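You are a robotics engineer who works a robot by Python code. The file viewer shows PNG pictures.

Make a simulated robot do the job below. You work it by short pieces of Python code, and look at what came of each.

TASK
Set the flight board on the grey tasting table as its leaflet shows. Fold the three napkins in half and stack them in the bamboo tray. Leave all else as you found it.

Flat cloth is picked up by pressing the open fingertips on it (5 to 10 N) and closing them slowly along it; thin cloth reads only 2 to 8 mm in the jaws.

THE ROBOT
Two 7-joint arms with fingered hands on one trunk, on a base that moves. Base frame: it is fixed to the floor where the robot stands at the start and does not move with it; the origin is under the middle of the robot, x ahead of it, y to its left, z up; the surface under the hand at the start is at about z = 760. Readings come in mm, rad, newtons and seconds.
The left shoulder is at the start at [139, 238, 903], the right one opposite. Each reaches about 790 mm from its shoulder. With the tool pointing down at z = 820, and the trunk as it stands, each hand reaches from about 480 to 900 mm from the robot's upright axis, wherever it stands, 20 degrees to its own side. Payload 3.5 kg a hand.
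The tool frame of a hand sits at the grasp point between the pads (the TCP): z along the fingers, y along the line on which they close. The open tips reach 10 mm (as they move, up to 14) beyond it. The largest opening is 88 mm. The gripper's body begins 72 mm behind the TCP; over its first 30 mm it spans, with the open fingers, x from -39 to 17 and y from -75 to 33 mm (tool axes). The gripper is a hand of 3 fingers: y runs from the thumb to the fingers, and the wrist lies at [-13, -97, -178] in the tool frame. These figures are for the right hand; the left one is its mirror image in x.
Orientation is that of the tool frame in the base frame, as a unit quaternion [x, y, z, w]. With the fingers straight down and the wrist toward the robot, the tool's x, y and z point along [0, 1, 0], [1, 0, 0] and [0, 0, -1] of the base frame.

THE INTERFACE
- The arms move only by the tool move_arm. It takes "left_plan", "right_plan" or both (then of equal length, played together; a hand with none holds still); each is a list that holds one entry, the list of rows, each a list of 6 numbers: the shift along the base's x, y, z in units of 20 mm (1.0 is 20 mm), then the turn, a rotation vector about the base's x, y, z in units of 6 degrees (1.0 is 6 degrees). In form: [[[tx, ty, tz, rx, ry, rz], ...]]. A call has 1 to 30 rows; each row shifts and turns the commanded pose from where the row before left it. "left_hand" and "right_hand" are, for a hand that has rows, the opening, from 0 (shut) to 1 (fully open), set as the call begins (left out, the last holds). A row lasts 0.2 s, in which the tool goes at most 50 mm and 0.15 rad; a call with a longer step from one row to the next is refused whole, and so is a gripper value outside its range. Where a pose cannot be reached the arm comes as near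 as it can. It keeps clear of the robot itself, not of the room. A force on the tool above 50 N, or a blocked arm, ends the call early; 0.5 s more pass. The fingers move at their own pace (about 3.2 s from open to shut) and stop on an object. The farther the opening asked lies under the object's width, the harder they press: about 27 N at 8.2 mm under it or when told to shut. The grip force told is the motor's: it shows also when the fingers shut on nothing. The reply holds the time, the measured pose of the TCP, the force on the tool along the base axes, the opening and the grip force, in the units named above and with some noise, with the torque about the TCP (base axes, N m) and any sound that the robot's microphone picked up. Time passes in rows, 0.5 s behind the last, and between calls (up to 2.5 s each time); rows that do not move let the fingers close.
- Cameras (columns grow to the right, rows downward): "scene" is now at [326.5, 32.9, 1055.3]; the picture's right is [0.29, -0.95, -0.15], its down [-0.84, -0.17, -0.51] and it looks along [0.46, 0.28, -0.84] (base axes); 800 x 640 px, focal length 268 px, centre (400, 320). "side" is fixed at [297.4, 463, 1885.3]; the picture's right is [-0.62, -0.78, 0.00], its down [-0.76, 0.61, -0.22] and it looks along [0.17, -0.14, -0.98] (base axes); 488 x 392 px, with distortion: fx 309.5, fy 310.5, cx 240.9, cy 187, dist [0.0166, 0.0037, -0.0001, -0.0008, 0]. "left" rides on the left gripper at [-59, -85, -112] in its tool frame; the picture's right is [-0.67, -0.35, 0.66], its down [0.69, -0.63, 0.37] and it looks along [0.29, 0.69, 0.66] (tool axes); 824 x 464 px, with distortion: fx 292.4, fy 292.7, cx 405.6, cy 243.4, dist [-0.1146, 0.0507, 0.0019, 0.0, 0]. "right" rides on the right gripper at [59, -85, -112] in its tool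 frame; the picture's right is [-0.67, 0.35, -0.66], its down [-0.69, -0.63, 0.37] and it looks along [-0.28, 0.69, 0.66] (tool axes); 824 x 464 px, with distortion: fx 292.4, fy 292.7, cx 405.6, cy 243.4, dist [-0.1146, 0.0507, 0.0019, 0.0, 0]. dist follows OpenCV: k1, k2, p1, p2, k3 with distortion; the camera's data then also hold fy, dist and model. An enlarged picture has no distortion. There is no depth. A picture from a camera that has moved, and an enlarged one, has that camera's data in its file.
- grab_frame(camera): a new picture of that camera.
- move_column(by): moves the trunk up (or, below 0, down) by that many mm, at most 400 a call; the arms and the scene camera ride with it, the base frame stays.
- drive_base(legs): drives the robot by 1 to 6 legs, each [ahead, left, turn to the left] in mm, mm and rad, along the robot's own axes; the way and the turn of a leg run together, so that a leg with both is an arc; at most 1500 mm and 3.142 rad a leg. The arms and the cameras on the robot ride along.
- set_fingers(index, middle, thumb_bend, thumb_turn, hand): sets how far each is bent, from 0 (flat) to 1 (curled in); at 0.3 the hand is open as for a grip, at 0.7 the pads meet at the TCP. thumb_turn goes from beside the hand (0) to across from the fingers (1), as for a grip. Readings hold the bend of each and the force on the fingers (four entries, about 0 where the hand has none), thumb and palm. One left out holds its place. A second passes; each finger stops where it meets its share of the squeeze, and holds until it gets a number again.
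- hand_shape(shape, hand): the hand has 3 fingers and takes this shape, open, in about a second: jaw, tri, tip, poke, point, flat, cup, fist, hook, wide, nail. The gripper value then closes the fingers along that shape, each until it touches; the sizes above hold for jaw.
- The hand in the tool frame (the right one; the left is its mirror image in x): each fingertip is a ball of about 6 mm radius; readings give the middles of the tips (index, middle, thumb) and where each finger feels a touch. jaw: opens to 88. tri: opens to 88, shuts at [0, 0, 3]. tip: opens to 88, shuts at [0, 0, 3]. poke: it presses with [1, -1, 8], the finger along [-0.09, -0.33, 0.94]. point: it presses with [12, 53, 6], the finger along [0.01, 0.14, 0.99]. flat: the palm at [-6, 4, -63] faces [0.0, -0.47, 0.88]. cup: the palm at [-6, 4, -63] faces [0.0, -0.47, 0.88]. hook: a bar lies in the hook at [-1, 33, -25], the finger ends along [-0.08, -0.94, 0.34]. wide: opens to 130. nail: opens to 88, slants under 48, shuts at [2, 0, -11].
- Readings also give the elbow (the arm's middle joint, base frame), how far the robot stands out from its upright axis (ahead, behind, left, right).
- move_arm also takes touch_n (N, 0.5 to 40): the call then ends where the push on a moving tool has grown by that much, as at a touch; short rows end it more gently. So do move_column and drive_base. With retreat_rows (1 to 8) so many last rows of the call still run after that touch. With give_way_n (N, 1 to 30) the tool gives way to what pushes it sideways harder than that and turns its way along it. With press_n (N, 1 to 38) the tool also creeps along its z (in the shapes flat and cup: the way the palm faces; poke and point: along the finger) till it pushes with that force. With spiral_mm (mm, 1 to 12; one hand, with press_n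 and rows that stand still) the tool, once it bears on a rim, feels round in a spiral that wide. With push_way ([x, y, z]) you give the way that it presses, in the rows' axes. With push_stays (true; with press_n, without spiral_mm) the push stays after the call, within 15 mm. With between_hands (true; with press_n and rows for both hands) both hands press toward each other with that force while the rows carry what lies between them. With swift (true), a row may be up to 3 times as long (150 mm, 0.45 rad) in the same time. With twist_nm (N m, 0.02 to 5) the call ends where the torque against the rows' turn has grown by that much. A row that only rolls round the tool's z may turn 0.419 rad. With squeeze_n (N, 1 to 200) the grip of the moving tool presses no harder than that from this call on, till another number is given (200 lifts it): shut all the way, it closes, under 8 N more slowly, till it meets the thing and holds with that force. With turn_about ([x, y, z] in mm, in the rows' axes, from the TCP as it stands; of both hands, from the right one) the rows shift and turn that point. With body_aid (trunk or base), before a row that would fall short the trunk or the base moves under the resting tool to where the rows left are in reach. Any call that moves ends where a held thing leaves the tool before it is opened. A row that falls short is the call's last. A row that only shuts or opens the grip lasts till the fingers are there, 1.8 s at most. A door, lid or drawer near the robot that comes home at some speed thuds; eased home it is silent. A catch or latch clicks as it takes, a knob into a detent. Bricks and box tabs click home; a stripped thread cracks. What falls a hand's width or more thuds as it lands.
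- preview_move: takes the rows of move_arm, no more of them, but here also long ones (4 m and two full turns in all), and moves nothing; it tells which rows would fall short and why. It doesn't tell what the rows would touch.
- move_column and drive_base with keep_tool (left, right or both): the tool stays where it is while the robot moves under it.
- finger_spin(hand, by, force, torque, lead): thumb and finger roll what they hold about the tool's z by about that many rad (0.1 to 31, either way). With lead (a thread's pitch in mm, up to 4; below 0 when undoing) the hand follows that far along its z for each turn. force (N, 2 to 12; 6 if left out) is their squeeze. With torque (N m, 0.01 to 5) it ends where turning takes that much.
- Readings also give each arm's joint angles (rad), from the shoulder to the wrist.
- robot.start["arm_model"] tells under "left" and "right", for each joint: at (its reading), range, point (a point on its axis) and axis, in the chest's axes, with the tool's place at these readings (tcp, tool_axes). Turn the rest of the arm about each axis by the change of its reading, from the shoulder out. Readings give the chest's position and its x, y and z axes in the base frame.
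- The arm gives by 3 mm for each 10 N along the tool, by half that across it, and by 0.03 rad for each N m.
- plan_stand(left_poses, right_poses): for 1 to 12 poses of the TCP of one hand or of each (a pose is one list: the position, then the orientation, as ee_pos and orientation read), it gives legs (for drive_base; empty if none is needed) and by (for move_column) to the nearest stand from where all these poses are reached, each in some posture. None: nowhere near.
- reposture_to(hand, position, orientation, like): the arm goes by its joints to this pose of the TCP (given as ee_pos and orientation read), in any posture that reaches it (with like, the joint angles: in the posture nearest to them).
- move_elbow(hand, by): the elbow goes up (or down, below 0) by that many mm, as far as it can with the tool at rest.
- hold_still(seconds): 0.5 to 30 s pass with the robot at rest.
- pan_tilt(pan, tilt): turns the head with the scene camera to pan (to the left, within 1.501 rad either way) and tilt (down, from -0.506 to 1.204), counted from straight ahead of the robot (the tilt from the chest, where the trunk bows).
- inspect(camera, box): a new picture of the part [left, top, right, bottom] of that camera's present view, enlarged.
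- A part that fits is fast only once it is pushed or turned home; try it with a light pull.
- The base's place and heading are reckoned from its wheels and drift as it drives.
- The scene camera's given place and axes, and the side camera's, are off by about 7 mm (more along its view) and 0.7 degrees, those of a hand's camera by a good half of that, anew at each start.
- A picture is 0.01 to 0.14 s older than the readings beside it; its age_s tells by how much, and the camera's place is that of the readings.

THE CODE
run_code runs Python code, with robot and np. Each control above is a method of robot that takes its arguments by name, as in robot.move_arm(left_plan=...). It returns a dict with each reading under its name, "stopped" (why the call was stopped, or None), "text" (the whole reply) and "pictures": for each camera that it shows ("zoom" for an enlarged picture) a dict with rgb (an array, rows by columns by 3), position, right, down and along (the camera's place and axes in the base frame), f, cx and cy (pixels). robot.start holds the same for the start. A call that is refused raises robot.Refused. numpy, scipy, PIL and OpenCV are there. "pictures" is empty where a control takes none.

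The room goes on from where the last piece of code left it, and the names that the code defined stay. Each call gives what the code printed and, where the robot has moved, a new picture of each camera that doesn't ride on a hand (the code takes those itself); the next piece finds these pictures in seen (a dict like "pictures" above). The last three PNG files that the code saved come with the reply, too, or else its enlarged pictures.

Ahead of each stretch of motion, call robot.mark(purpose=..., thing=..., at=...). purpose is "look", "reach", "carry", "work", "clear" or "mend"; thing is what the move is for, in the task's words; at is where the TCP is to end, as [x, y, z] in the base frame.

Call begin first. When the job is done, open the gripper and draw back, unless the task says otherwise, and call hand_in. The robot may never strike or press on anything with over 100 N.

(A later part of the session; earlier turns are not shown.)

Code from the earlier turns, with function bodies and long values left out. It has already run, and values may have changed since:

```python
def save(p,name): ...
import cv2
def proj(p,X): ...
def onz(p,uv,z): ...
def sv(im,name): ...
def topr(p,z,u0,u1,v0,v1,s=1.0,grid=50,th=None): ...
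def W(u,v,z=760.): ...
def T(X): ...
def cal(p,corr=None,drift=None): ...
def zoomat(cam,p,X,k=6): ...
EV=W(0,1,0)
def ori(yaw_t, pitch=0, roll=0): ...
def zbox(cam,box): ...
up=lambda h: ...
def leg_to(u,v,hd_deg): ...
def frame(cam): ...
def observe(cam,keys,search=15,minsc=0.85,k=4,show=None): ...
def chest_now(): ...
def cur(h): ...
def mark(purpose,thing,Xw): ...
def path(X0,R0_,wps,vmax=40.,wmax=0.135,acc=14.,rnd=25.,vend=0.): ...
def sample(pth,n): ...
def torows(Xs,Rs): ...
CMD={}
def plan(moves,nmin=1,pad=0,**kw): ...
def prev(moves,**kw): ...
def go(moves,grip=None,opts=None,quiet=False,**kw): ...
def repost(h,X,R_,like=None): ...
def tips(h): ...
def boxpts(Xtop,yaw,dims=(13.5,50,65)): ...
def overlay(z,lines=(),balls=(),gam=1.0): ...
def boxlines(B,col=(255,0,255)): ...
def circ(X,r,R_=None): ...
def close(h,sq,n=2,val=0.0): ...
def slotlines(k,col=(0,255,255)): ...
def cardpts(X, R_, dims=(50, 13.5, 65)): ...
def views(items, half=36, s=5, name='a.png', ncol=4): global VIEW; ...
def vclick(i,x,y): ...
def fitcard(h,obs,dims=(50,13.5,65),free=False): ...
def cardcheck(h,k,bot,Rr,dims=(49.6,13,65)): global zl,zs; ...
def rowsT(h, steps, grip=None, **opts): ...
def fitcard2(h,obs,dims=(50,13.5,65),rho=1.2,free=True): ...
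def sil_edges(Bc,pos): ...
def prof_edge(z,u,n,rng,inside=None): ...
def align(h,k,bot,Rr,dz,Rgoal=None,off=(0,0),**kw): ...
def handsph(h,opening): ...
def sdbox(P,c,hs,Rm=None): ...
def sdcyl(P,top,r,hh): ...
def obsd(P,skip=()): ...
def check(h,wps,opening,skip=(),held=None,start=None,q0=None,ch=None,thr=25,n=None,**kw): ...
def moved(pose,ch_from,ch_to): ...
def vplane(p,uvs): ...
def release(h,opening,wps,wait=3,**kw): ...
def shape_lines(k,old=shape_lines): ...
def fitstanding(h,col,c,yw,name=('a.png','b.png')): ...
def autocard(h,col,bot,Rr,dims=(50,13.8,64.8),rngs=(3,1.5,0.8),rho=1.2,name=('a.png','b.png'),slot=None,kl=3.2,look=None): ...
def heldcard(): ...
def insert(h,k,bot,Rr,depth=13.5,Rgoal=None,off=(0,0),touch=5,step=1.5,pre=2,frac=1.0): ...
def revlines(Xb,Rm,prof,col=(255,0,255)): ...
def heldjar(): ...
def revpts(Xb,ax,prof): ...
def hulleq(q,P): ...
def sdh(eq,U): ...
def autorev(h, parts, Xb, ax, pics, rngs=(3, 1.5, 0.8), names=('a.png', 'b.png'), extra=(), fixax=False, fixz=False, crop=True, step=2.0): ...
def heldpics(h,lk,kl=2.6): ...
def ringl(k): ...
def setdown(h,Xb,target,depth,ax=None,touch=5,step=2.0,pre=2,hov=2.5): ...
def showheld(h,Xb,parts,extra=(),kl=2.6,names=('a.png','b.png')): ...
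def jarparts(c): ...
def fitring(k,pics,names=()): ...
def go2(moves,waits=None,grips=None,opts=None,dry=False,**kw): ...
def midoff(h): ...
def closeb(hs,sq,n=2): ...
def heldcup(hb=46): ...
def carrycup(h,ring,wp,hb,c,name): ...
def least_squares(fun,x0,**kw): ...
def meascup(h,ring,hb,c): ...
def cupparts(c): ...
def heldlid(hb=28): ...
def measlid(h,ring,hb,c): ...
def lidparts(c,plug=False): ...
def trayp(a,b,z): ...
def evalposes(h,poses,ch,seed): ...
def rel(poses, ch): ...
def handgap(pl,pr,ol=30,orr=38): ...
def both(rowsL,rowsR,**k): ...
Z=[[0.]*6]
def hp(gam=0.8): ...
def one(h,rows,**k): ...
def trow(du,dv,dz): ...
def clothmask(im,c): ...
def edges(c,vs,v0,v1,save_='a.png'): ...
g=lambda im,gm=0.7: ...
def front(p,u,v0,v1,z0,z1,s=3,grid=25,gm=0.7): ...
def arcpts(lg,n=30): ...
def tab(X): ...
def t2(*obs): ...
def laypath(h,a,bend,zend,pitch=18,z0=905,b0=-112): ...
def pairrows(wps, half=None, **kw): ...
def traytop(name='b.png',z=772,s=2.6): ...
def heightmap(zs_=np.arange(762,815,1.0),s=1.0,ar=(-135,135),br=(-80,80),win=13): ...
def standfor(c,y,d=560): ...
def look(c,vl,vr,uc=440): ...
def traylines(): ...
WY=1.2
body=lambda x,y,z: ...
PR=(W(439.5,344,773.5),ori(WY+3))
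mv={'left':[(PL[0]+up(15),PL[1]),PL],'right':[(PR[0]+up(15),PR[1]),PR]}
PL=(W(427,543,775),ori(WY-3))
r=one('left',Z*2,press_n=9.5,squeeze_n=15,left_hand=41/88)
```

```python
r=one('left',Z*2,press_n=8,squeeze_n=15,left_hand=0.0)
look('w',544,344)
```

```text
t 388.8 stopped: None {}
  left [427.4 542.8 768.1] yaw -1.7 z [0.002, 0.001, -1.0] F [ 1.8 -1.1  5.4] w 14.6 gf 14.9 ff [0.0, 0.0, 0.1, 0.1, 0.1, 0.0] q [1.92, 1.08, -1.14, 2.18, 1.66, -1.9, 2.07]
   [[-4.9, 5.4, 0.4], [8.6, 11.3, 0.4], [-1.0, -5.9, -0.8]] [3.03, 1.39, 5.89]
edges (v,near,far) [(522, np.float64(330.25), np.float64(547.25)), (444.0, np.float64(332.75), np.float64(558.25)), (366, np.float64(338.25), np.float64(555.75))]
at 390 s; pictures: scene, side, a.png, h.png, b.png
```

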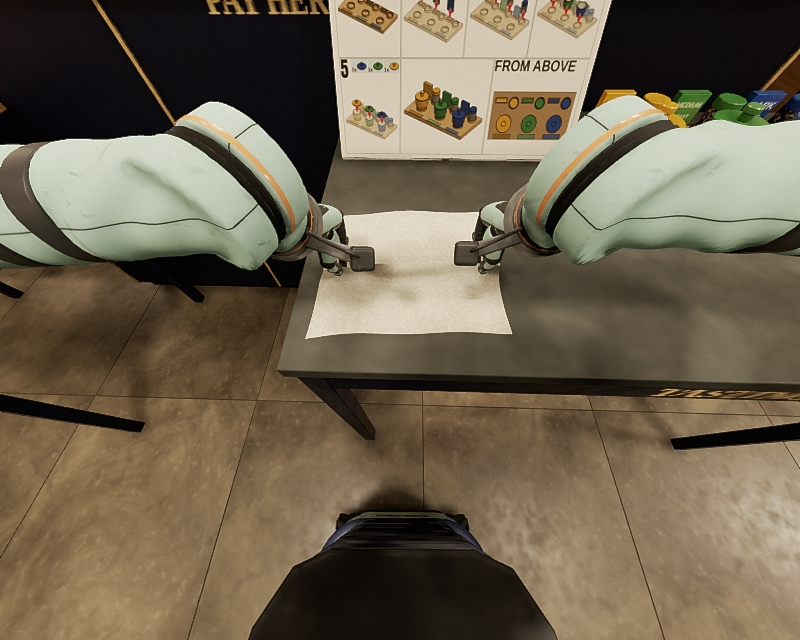

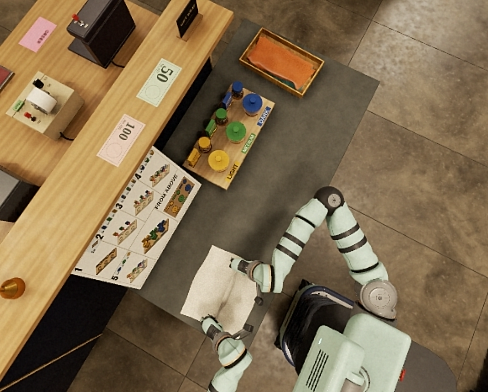

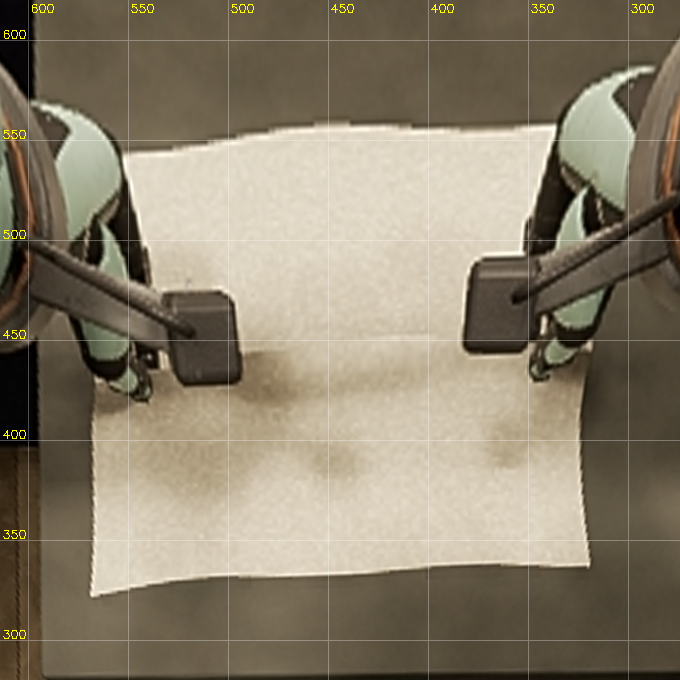

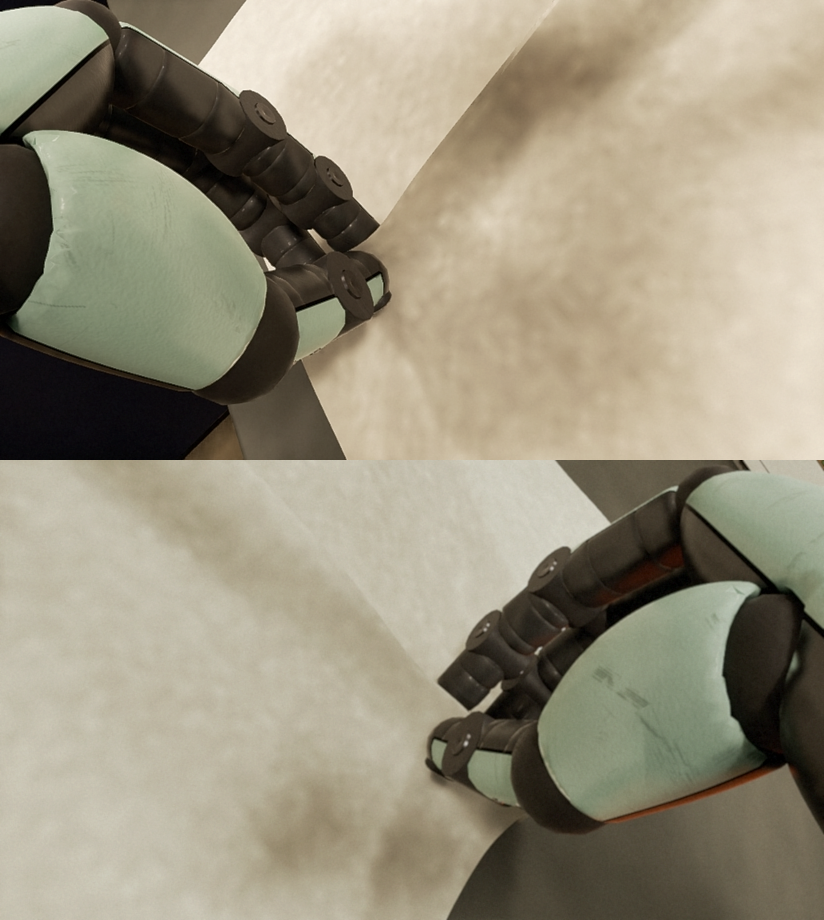

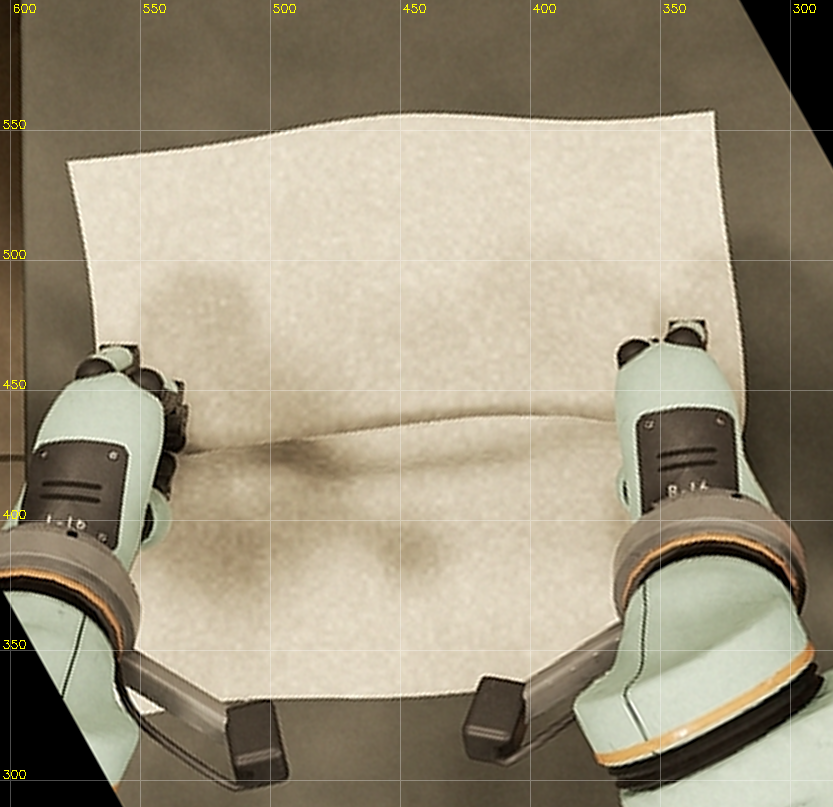

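```python
CMD.clear(); (Xl,Rl),(Xr,Rr)=cur('left'),cur('right'); C=(Xl+Xr)/2; hf=np.linalg.norm(Xl-Xr)/2; print(T(Xl),T(Xr),hf)
mark('work','white napkin',Xl+up(160))
o=pairrows([(np.r_[C[:2],850],WY+1.5,0),(np.r_[C[:2],934],WY+0.6,0)],half=hf-0.5,vmax=16,acc=4)
r=both(Z+torows(*o['left'])+Z,Z+torows(*o['right'])+Z,squeeze_n=15,left_hand=0.0,right_hand=0.0)
a,b=hp(); z=zbox('scene',[235,100,575,372]); sv(front(z,433,295,595,750,960,gm=1.0),'a.png'); zc=z
s_=frame('side'); zs=zoomat('side',s_,W(433,444,870),4); sv(cv2.resize(zs['rgb'].astype(np.uint8),None,fx=2,fy=2),'b.png')
```

```text
[427.4 542.8 768.1] [438.7 345.3 769.4] 98.89855914016138
t 393.4 stopped: stopped in row 17 (left hand): the held thing left the tool; the commanded pose is now the measured one {}
  left [430.7 542.3 932.1] yaw -1.2 z [-0.003, 0.001, -1.0] F [-0.7  0.4 -1.5] w 0.0 gf 15.5 ff [0.1, 0.1, 0.0, 0.1, 0.1, 0.0] q [2.32, 1.11, -1.1, 1.94, 2.13, -2.07, 1.98]
  right [436.7 345.1 931.4] yaw 4.9 z [0.0, 0.0, -1.0] F [ 3.  -0.9 -1.1] w 2.9 gf 14.9 ff [0.1, 0.1, 0.0, 0.1, 0.0, 0.0] q [2.39, 1.21, -1.21, 1.98, 2.12, -1.95, 1.89]
  >> ['stopped in row 17 (left hand): the held thing left the tool; the commanded pose is now the measured one']
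   [[-4.8, -2.5, 1.5], [8.6, 1.8, 1.8], [2.6, -0.1, 0.3]] [[4.9, 7.0, 2.0], [-10.1, 3.9, 3.8], [0.4, -2.7, 0.8]]
at 396 s; pictures: scene, side, h.png, a.png, b.png
```

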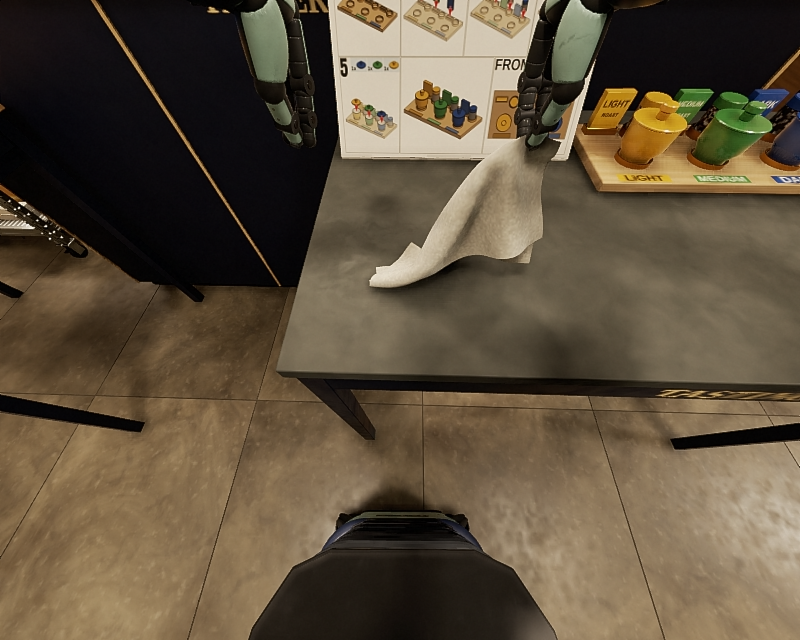

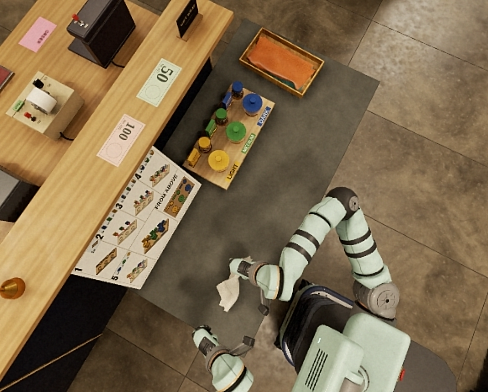

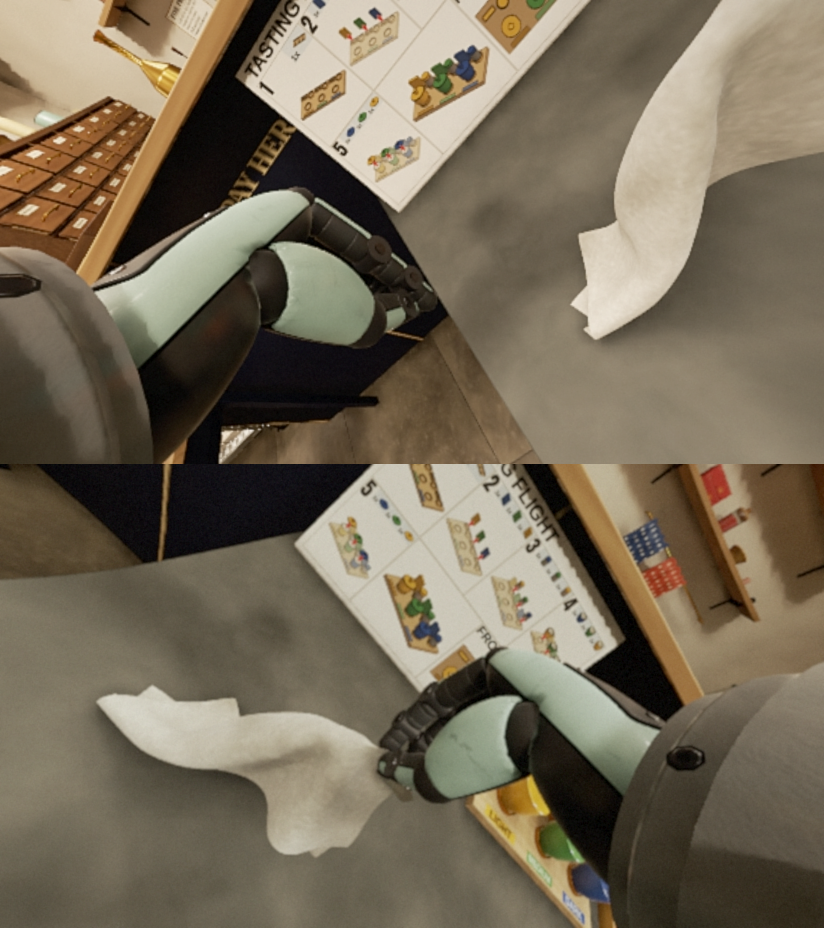

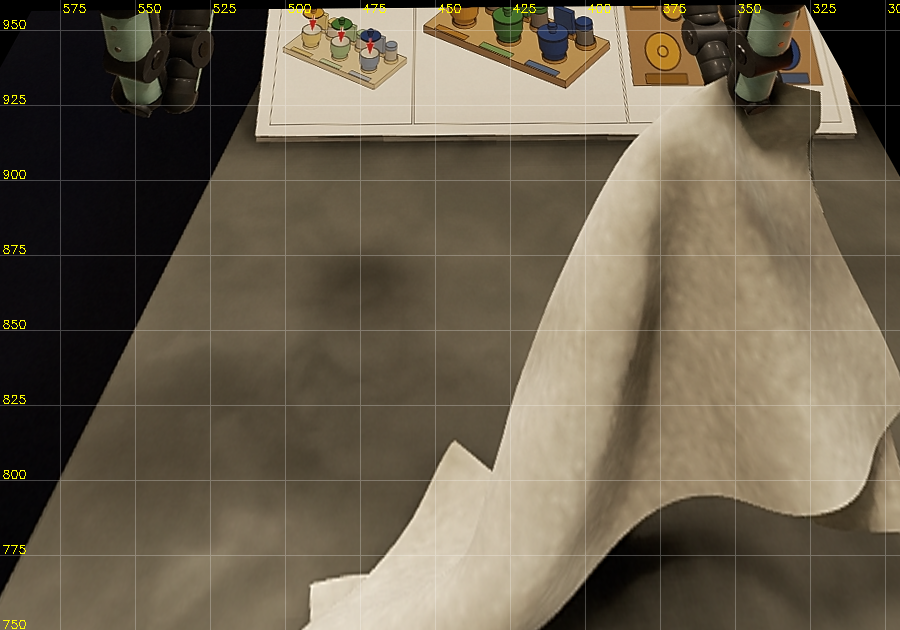

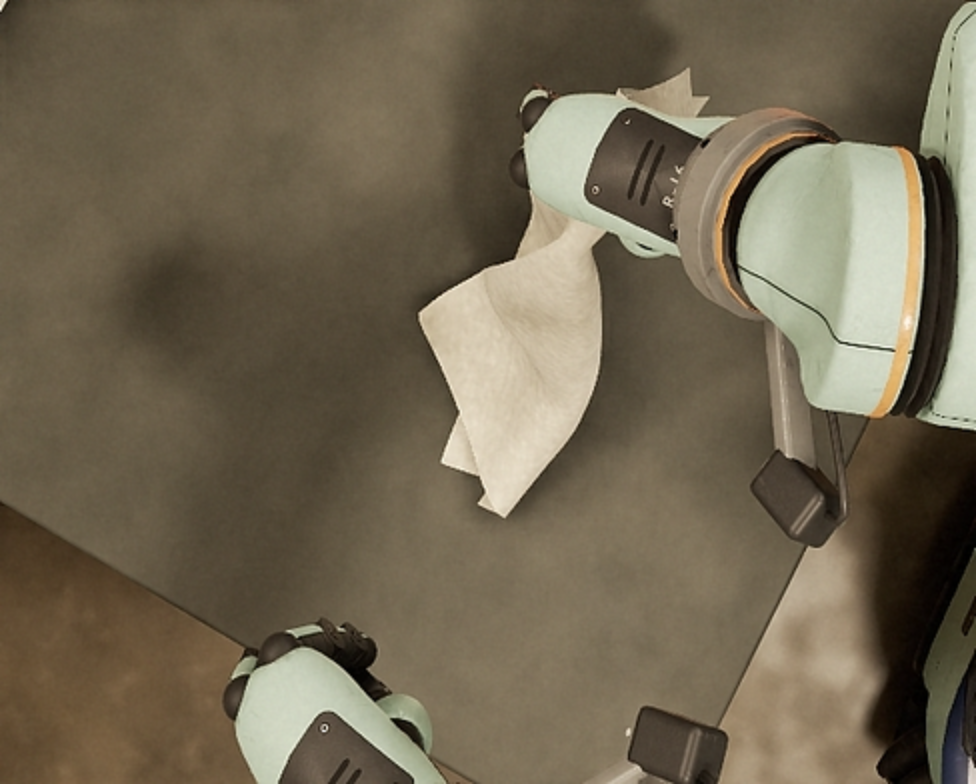

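```python
a=frame('left'); b=frame('right'); p=frame('scene'); s_=frame('side')
za=zoomat('left',a,W(440,450,772),3); zb=zoomat('right',b,W(440,450,772),3)
sv(np.vstack([za['rgb'],zb['rgb']]).astype(np.uint8),'h.png')
zc=zbox('scene',[350,120,580,304]); save(zc,'a.png')
zs=zoomat('side',s_,W(445,420,790),6); sv(topr(cal(zs),765,350,560,290,540,s=4,grid=25),'b.png')
```

```text
at 396 s; pictures: h.png, a.png, b.png
```

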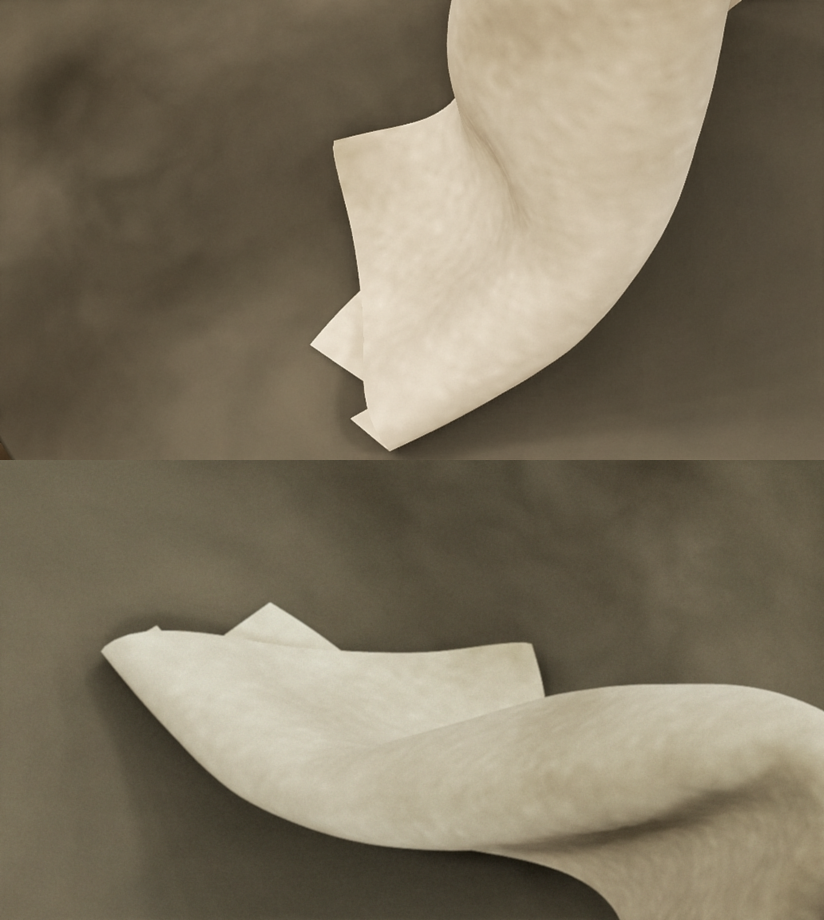

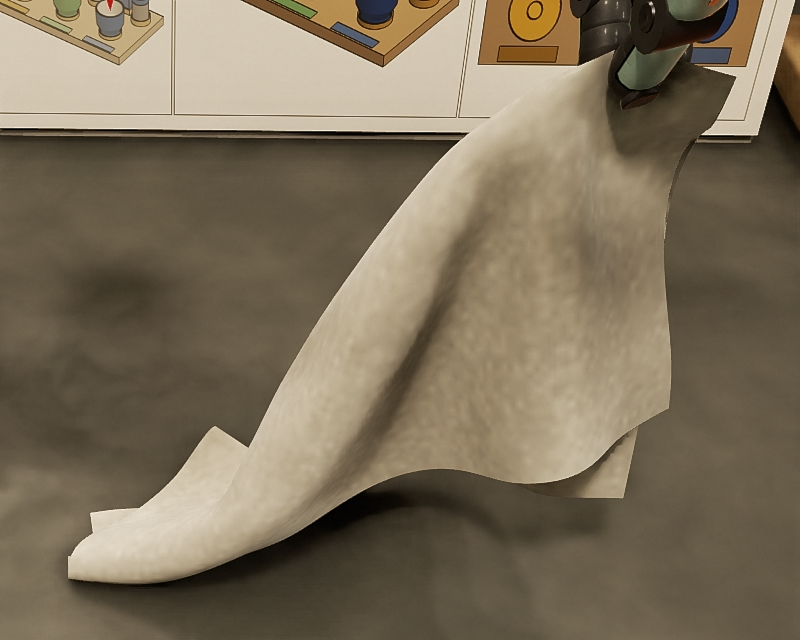

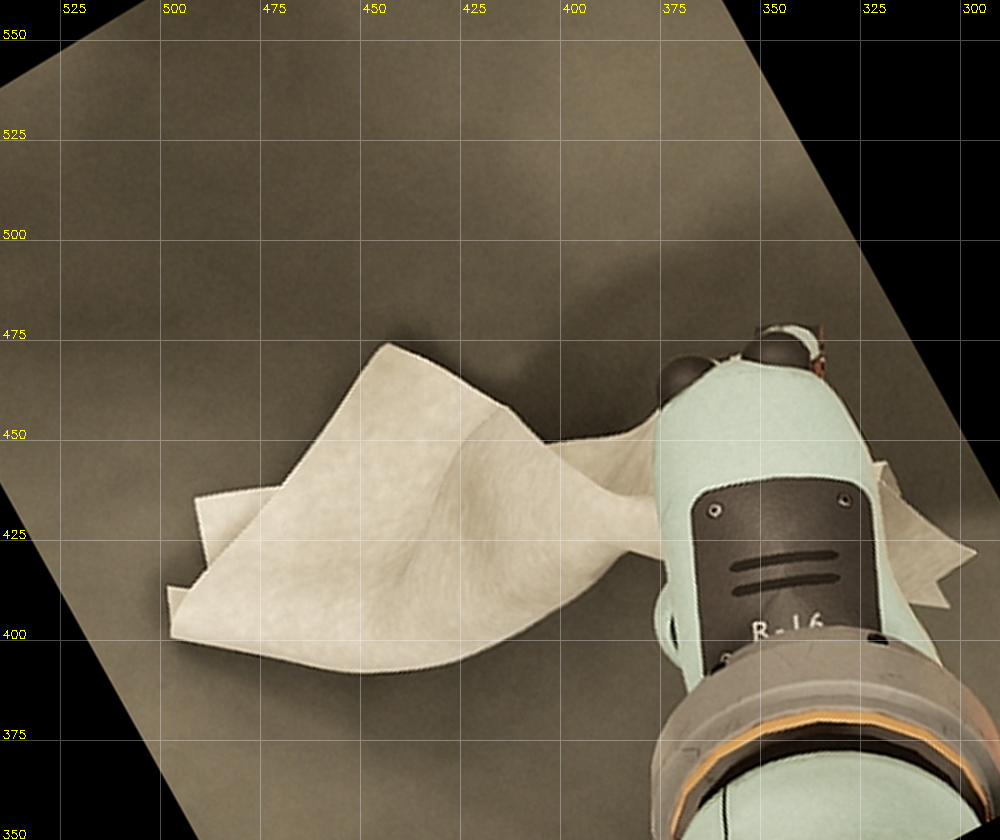

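```python
for nm,obs in (('fold end',[(za,(334,142)),(zb,(531,183)),(zc,(215,426))]),('diag tip',[(za,(390,450)),(zb,(102,191)),(zc,(68,578))]),('far corner',[(za,(310,345)),(zb,(270,142)),(zc,(91,513))]),('near corner',[(za,(350,418)),(zb,(157,166)),(zc,(68,556))])):
    P,e=t2(*obs); print(nm,T(P),e)
# fold silhouette: left-camera points, intersected with the side camera's outline
def wmask(q): 
    im=q['rgb'].astype(np.float32).mean(2); return cv2.GaussianBlur(im,(0,0),1)
ms=wmask(zs); 
for uv in [(360,135),(390,128),(420,121),(440,112),(455,98)]:
    zz=np.arange(758,800,0.5); P=np.array([onz(cal(za),np.array(uv,float),z_) for z_ in zz]); out=[]
    for q in (zs,zb,zc):
        m=wmask(q); u=proj(cal(q),P).astype(np.float32); val=cv2.remap(m,u[None,:,0],u[None,:,1],cv2.INTER_LINEAR)[0]; d=np.abs(np.diff(val)); k=d.argmax(); out.append((T(P[k]).round(0).tolist(),round(float(d[k]),1)))
    print(uv,out)
za=zoomat('left',a,W(462,428,772),6); zb=zoomat('right',b,W(462,428,772),6); zc2=zoomat('scene',p,W(462,428,772),10)
sv(np.vstack([za['rgb'],zb['rgb']]).astype(np.uint8),'h.png'); save(zc2,'a.png')
```

```text
fold end [473.8 442.8 773.2] [[-0.5, -0.4], [-0.4, 0.7], [-0.2, -0.1]]
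diag tip [401.3 497.3 764.4] [[-1.1, 1.0], [0.4, 1.4], [0.3, -0.6]]
far corner [435.7 491.8 761.8] [[0.0, -0.4], [-0.1, 0.5], [-0.5, -0.1]]
near corner [413.8 498.7 761.5] [[-0.1, 0.3], [-0.0, -0.3], [0.4, 0.0]]
(360, 135) [([472.0, 436.0, 770.0], 27.8), ([458.0, 441.0, 799.0], 17.3), ([471.0, 436.0, 770.0], 16.3)]
(390, 128) [([468.0, 429.0, 768.0], 29.2), ([470.0, 428.0, 762.0], 15.1), ([468.0, 429.0, 768.0], 22.8)]
(420, 121) [([464.0, 423.0, 767.0], 28.0), ([456.0, 427.0, 786.0], 2.4), ([455.0, 427.0, 788.0], 19.2)]
(440, 112) [([461.0, 418.0, 770.0], 29.1), ([451.0, 424.0, 794.0], 1.9), ([449.0, 425.0, 798.0], 1.0)]
(455, 98) [([459.0, 414.0, 775.0], 28.4), ([455.0, 417.0, 786.0], 1.7), ([459.0, 414.0, 776.0], 0.8)]
at 396 s; pictures: h.png, a.png
```

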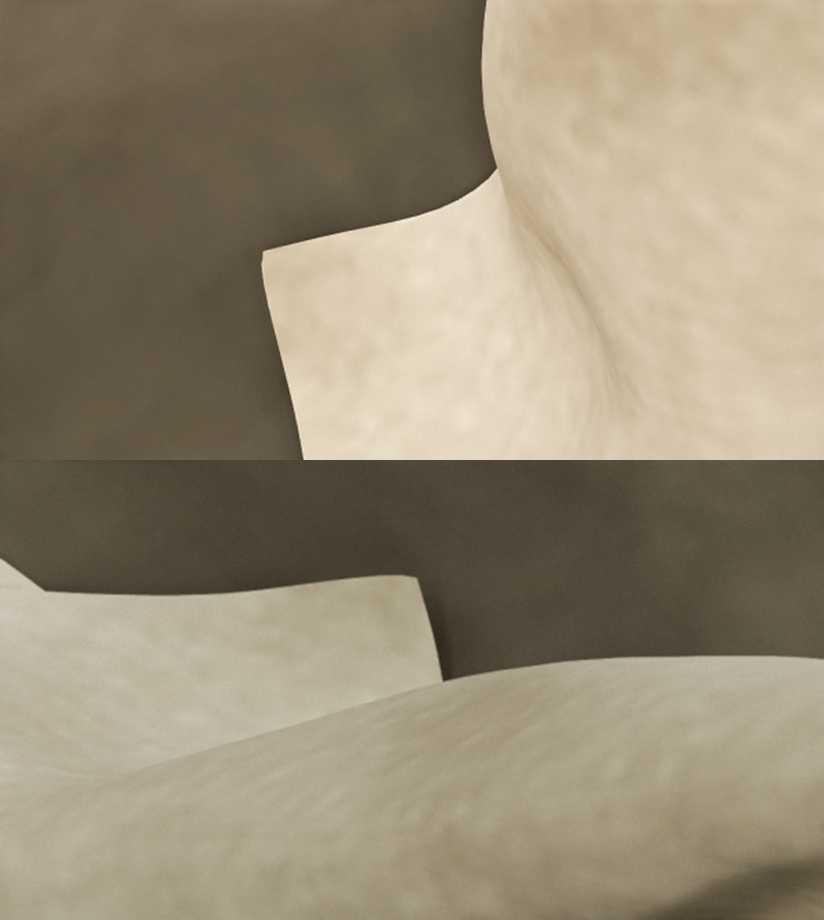

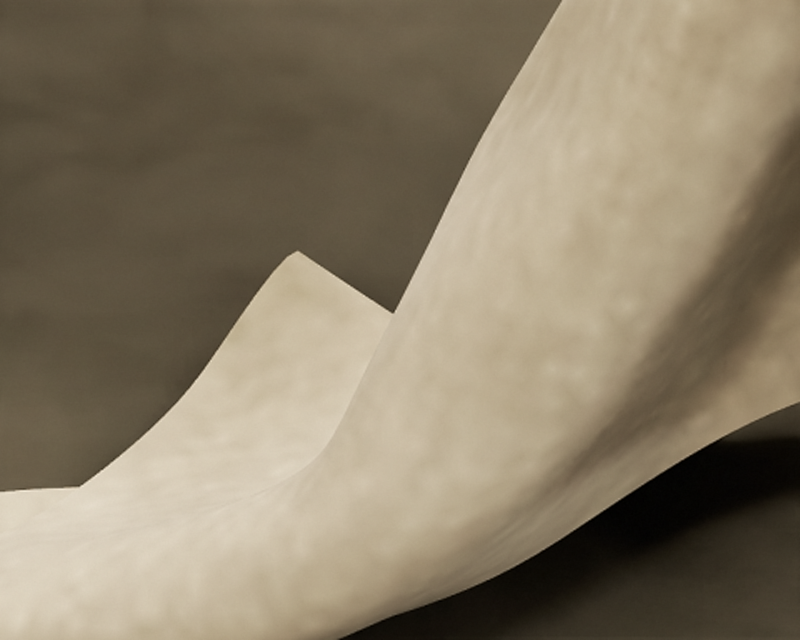

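```python
CMD.clear(); mark('mend','white napkin',W(424,288,918))
mv={'right':[(W(424,288,918),ori(-3))]}; prev(mv)
r=go(mv,vmax=12,acc=4,pad=1); print(r['right_fingertips'])
def look2(c=(455,425,780)):
    global za,zb,zc,zs
    a=frame('left'); b=frame('right'); p=frame('scene'); s_=frame('side')
    za=zoomat('left',a,W(*c),3); zb=zoomat('right',b,W(*c),3)
    sv(np.vstack([q['rgb'] for q in(za,zb) if q is not None]).astype(np.uint8),'h.png')
    zc=zoomat('scene',p,W(c[0],c[1]-45,c[2]+40),2.8); save(zc,'a.png')
    zs=zoomat('side',s_,W(c[0]-10,c[1]-20,790),5.5); sv(topr(cal(zs),765,c[0]-110,c[0]+90,c[1]-140,c[1]+100,s=4,grid=25),'b.png')
look2()
```

```text
4 rows: every row is in reach
t 397.9 stopped: None {}
  right [424.2 288.  917.2] yaw -3.1 z [0.0, 0.0, -1.0] F [ 1.3 -0.2 -0.4] w 2.9 gf 14.9 ff [0.1, 0.1, 0.0, 0.0, 0.0, 0.1] q [2.38, 1.38, -1.24, 2.1, 2.14, -1.97, 1.99]
  >> ["right joints allow a turn about the tool's z of: [1.047, -1.745]"]
[[4.9, 7.0, 2.0], [-9.9, 3.4, 2.5], [0.4, -2.7, 0.8]]
at 398 s; pictures: scene, side, h.png, a.png, b.png
```

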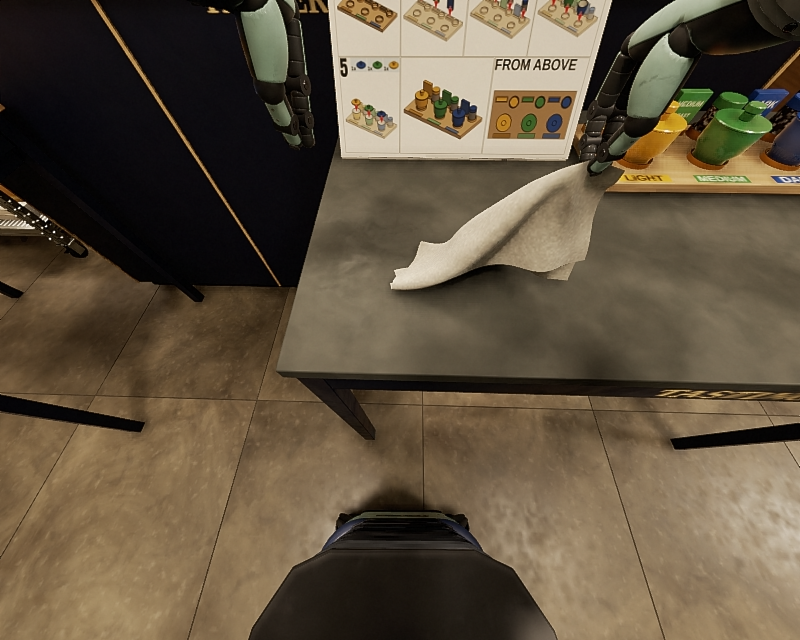

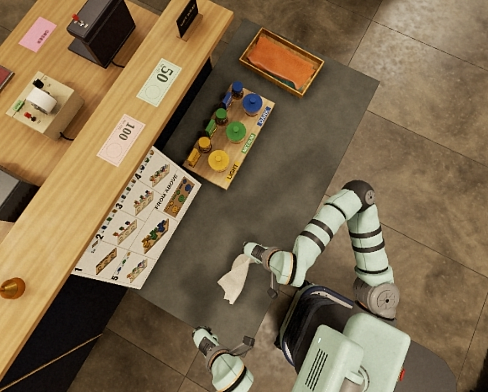

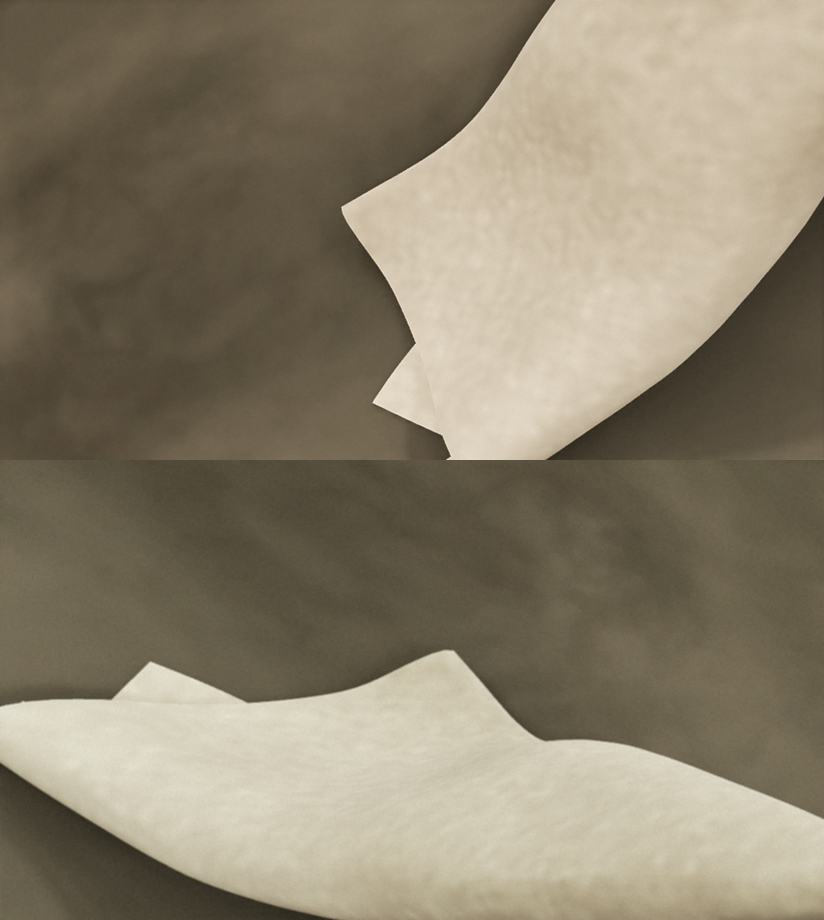

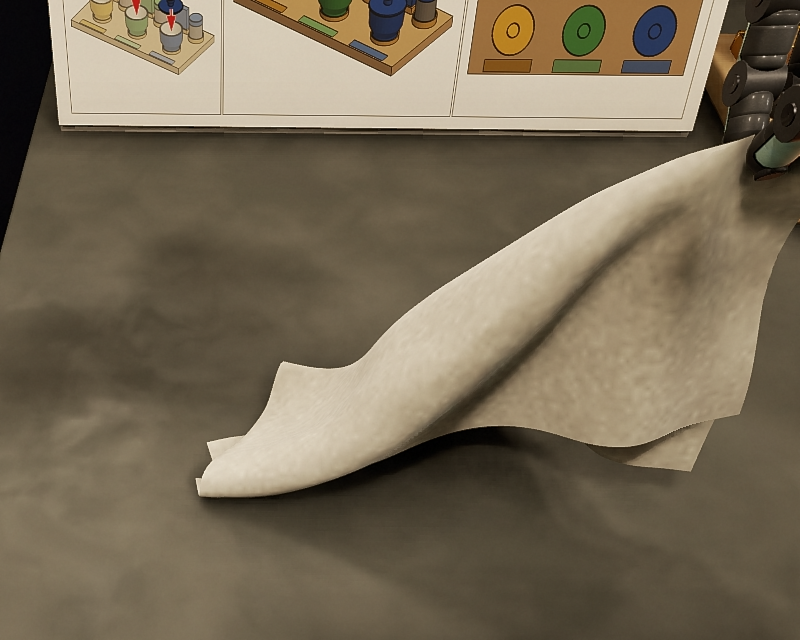

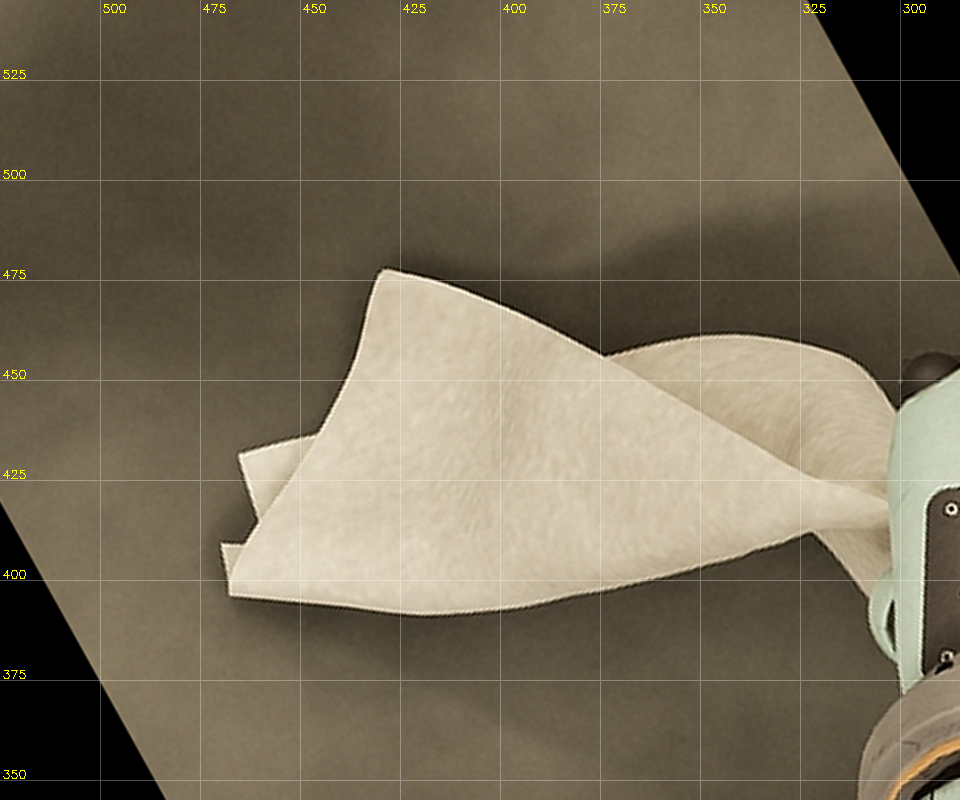

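```python
P,e=t2((za,(342,208)),(zb,(452,191)),(zc,(283,362))); print('end',T(P),e); PF=P
ms=wmask(zs); EDG=[]
for uv in [(370,192),(400,174),(430,157),(455,139),(478,118),(500,85),(525,44)]:
    zz=np.arange(758,860,0.5); Pp=np.array([onz(cal(za),np.array(uv,float),z_) for z_ in zz]); out=[]
    for q in (zs,zc):
        m=wmask(q); u=proj(cal(q),Pp).astype(np.float32); val=cv2.remap(m,u[None,:,0],u[None,:,1],cv2.INTER_LINEAR)[0]; d=np.diff(val); k=np.where(d>0.5*d.max())[0][0]; k=k+d[k:k+4].argmax(); out.append((T(Pp[k]).round(1).tolist(),round(float(d[k]),1)))
    print(uv,out)
```

```text
end [477.1 428.7 772.5] [[0.0, 0.3], [0.2, 0.4], [-0.1, -0.2]]
(370, 192) [([476.2, 419.9, 770.5], 26.8), ([478.5, 418.7, 765.5], 0.7)]
(400, 174) [([473.4, 411.5, 772.5], 28.4), ([478.7, 408.4, 761.0], 0.5)]
(430, 157) [([470.6, 403.6, 774.0], 29.3), ([467.7, 405.6, 780.5], 0.8)]
(455, 139) [([468.3, 397.1, 777.5], 28.1), ([468.7, 396.8, 776.5], 1.3)]
(478, 118) [([465.6, 391.6, 784.0], 29.3), ([467.2, 390.4, 780.5], 0.8)]
(500, 85) [([463.1, 386.2, 796.0], 30.5), ([476.6, 374.6, 767.0], 0.4)]
(525, 44) [([460.4, 380.6, 810.0], 32.4), ([472.6, 369.2, 784.5], 0.7)]
at 398 s; pictures: none, as the robot has not moved
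```

```python
RLw=ori(-16); E0=W(472.5,409,0); XLw=E0+RLw.apply([0,-8.5,0])+up(771.5); print(T(XLw))
wps=[(XLw+up(45)+12*EV,RLw),(XLw+up(20)+2*EV,RLw),(XLw,RLw)]
check('left',wps,32,thr=40); sm=prev({'left':wps},vmax=34,acc=9)
print([handgap((sm['left'][0][i],sm['left'][1][i]),cur('right'),32,4) for i in range(len(sm['left'][0]))])
mark('mend','white napkin',XLw)
r=go({'left':wps},grip={'left':32/88},vmax=34,acc=9); print(r['left_fingertips'])
look2((465,410,775))
```

```text
[464.3 411.3 771.5]
 ik err 0.0 margin j4 0.57 q [2.04, 0.72, -1.22, 1.81, 1.57, -1.72, 1.78] elbow [324.9 733.1 928.7] {'table': (0.5, 0, 1.0)}
10 rows: every row is in reach
[86.3, 82.9, 74.4, 62.4, 50.9, 46.7, 52.0, 47.0, 48.9, 54.5, 57.2]
t 401.1 stopped: None {}
  left [463.9 412.2 772.4] yaw -15.9 z [0.001, 0.003, -1.0] F [ 0.5 -1.5  1.2] w 31.9 gf 0.1 ff [0.0, 0.1, 0.0, 0.0, 0.0, 0.0] q [1.99, 0.69, -1.14, 1.81, 1.57, -1.8, 1.78]
  >> ["left joints allow a turn about the tool's z of: [2.269, -1.047]"]
[[-4.5, 22.2, 2.3], [8.8, 22.2, 2.3], [-0.2, -23.0, 2.7]]
at 401 s; pictures: scene, side, h.png, a.png, b.png
```

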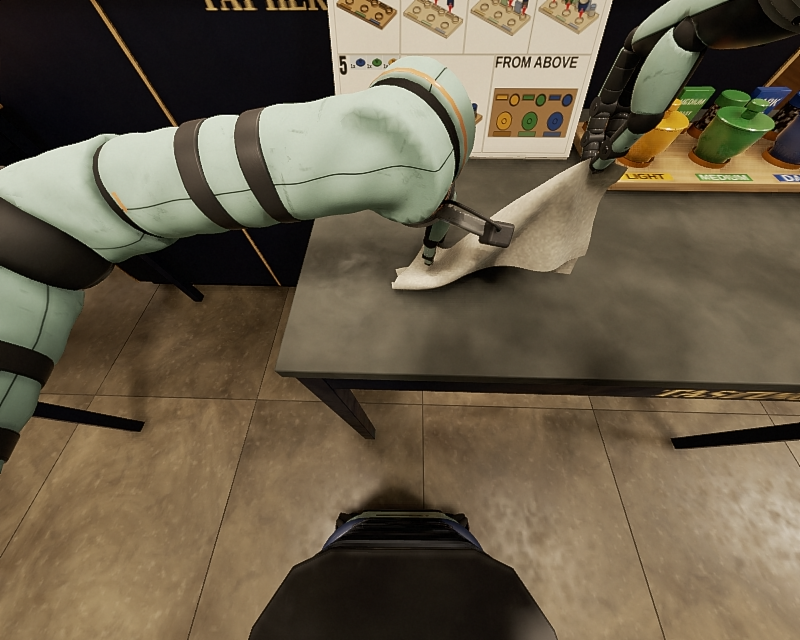

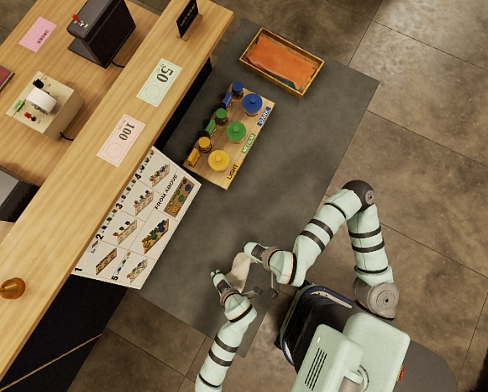

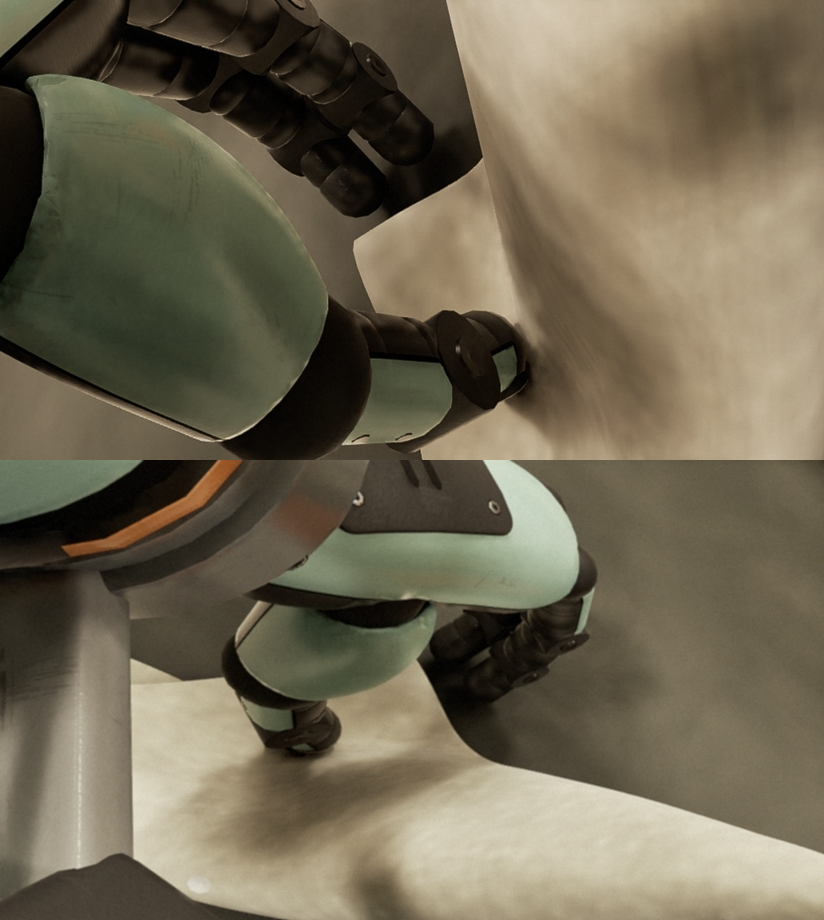

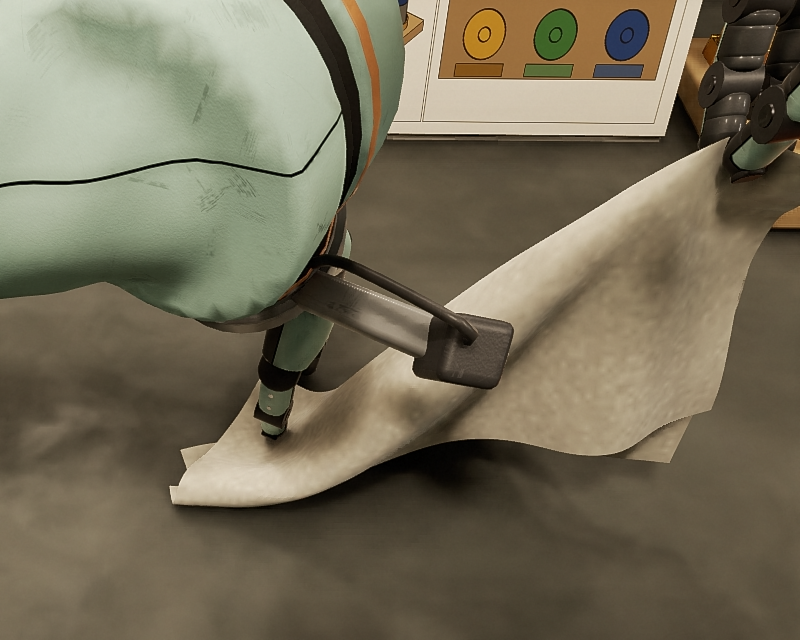

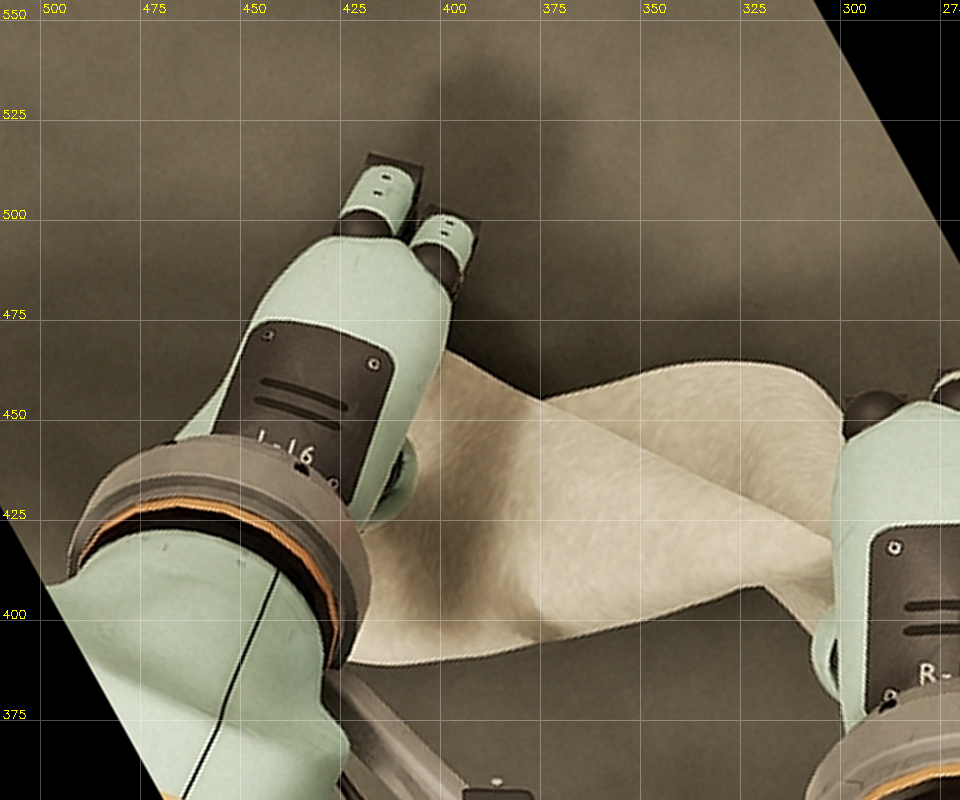

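```python
X,R_=cur('left'); CMD['left']=None
rows,_=plan({'left':[(X-up(1.0),ori(-16,-3))]},vmax=5)
r=one('left',rows['left']+Z*10,squeeze_n=7.5,left_hand=0.0)
look2((465,410,775))
```

```text
t 403.5 stopped: None {}
  left [463.3 412.2 772.3] yaw -16.2 z [-0.049, 0.008, -0.999] F [-0.   0.2  2.7] w 0.0 gf 7.6 ff [0.0, 0.0, 0.1, 0.0, 0.0, 0.0] q [2.0, 0.68, -1.13, 1.77, 1.63, -1.8, 1.75]
   [[-4.6, 3.5, 3.7], [8.9, 1.4, 3.6], [1.9, -6.5, 3.9]] [0.49, 0.02, 1.57]
at 404 s; pictures: scene, side, h.png, a.png, b.png
```

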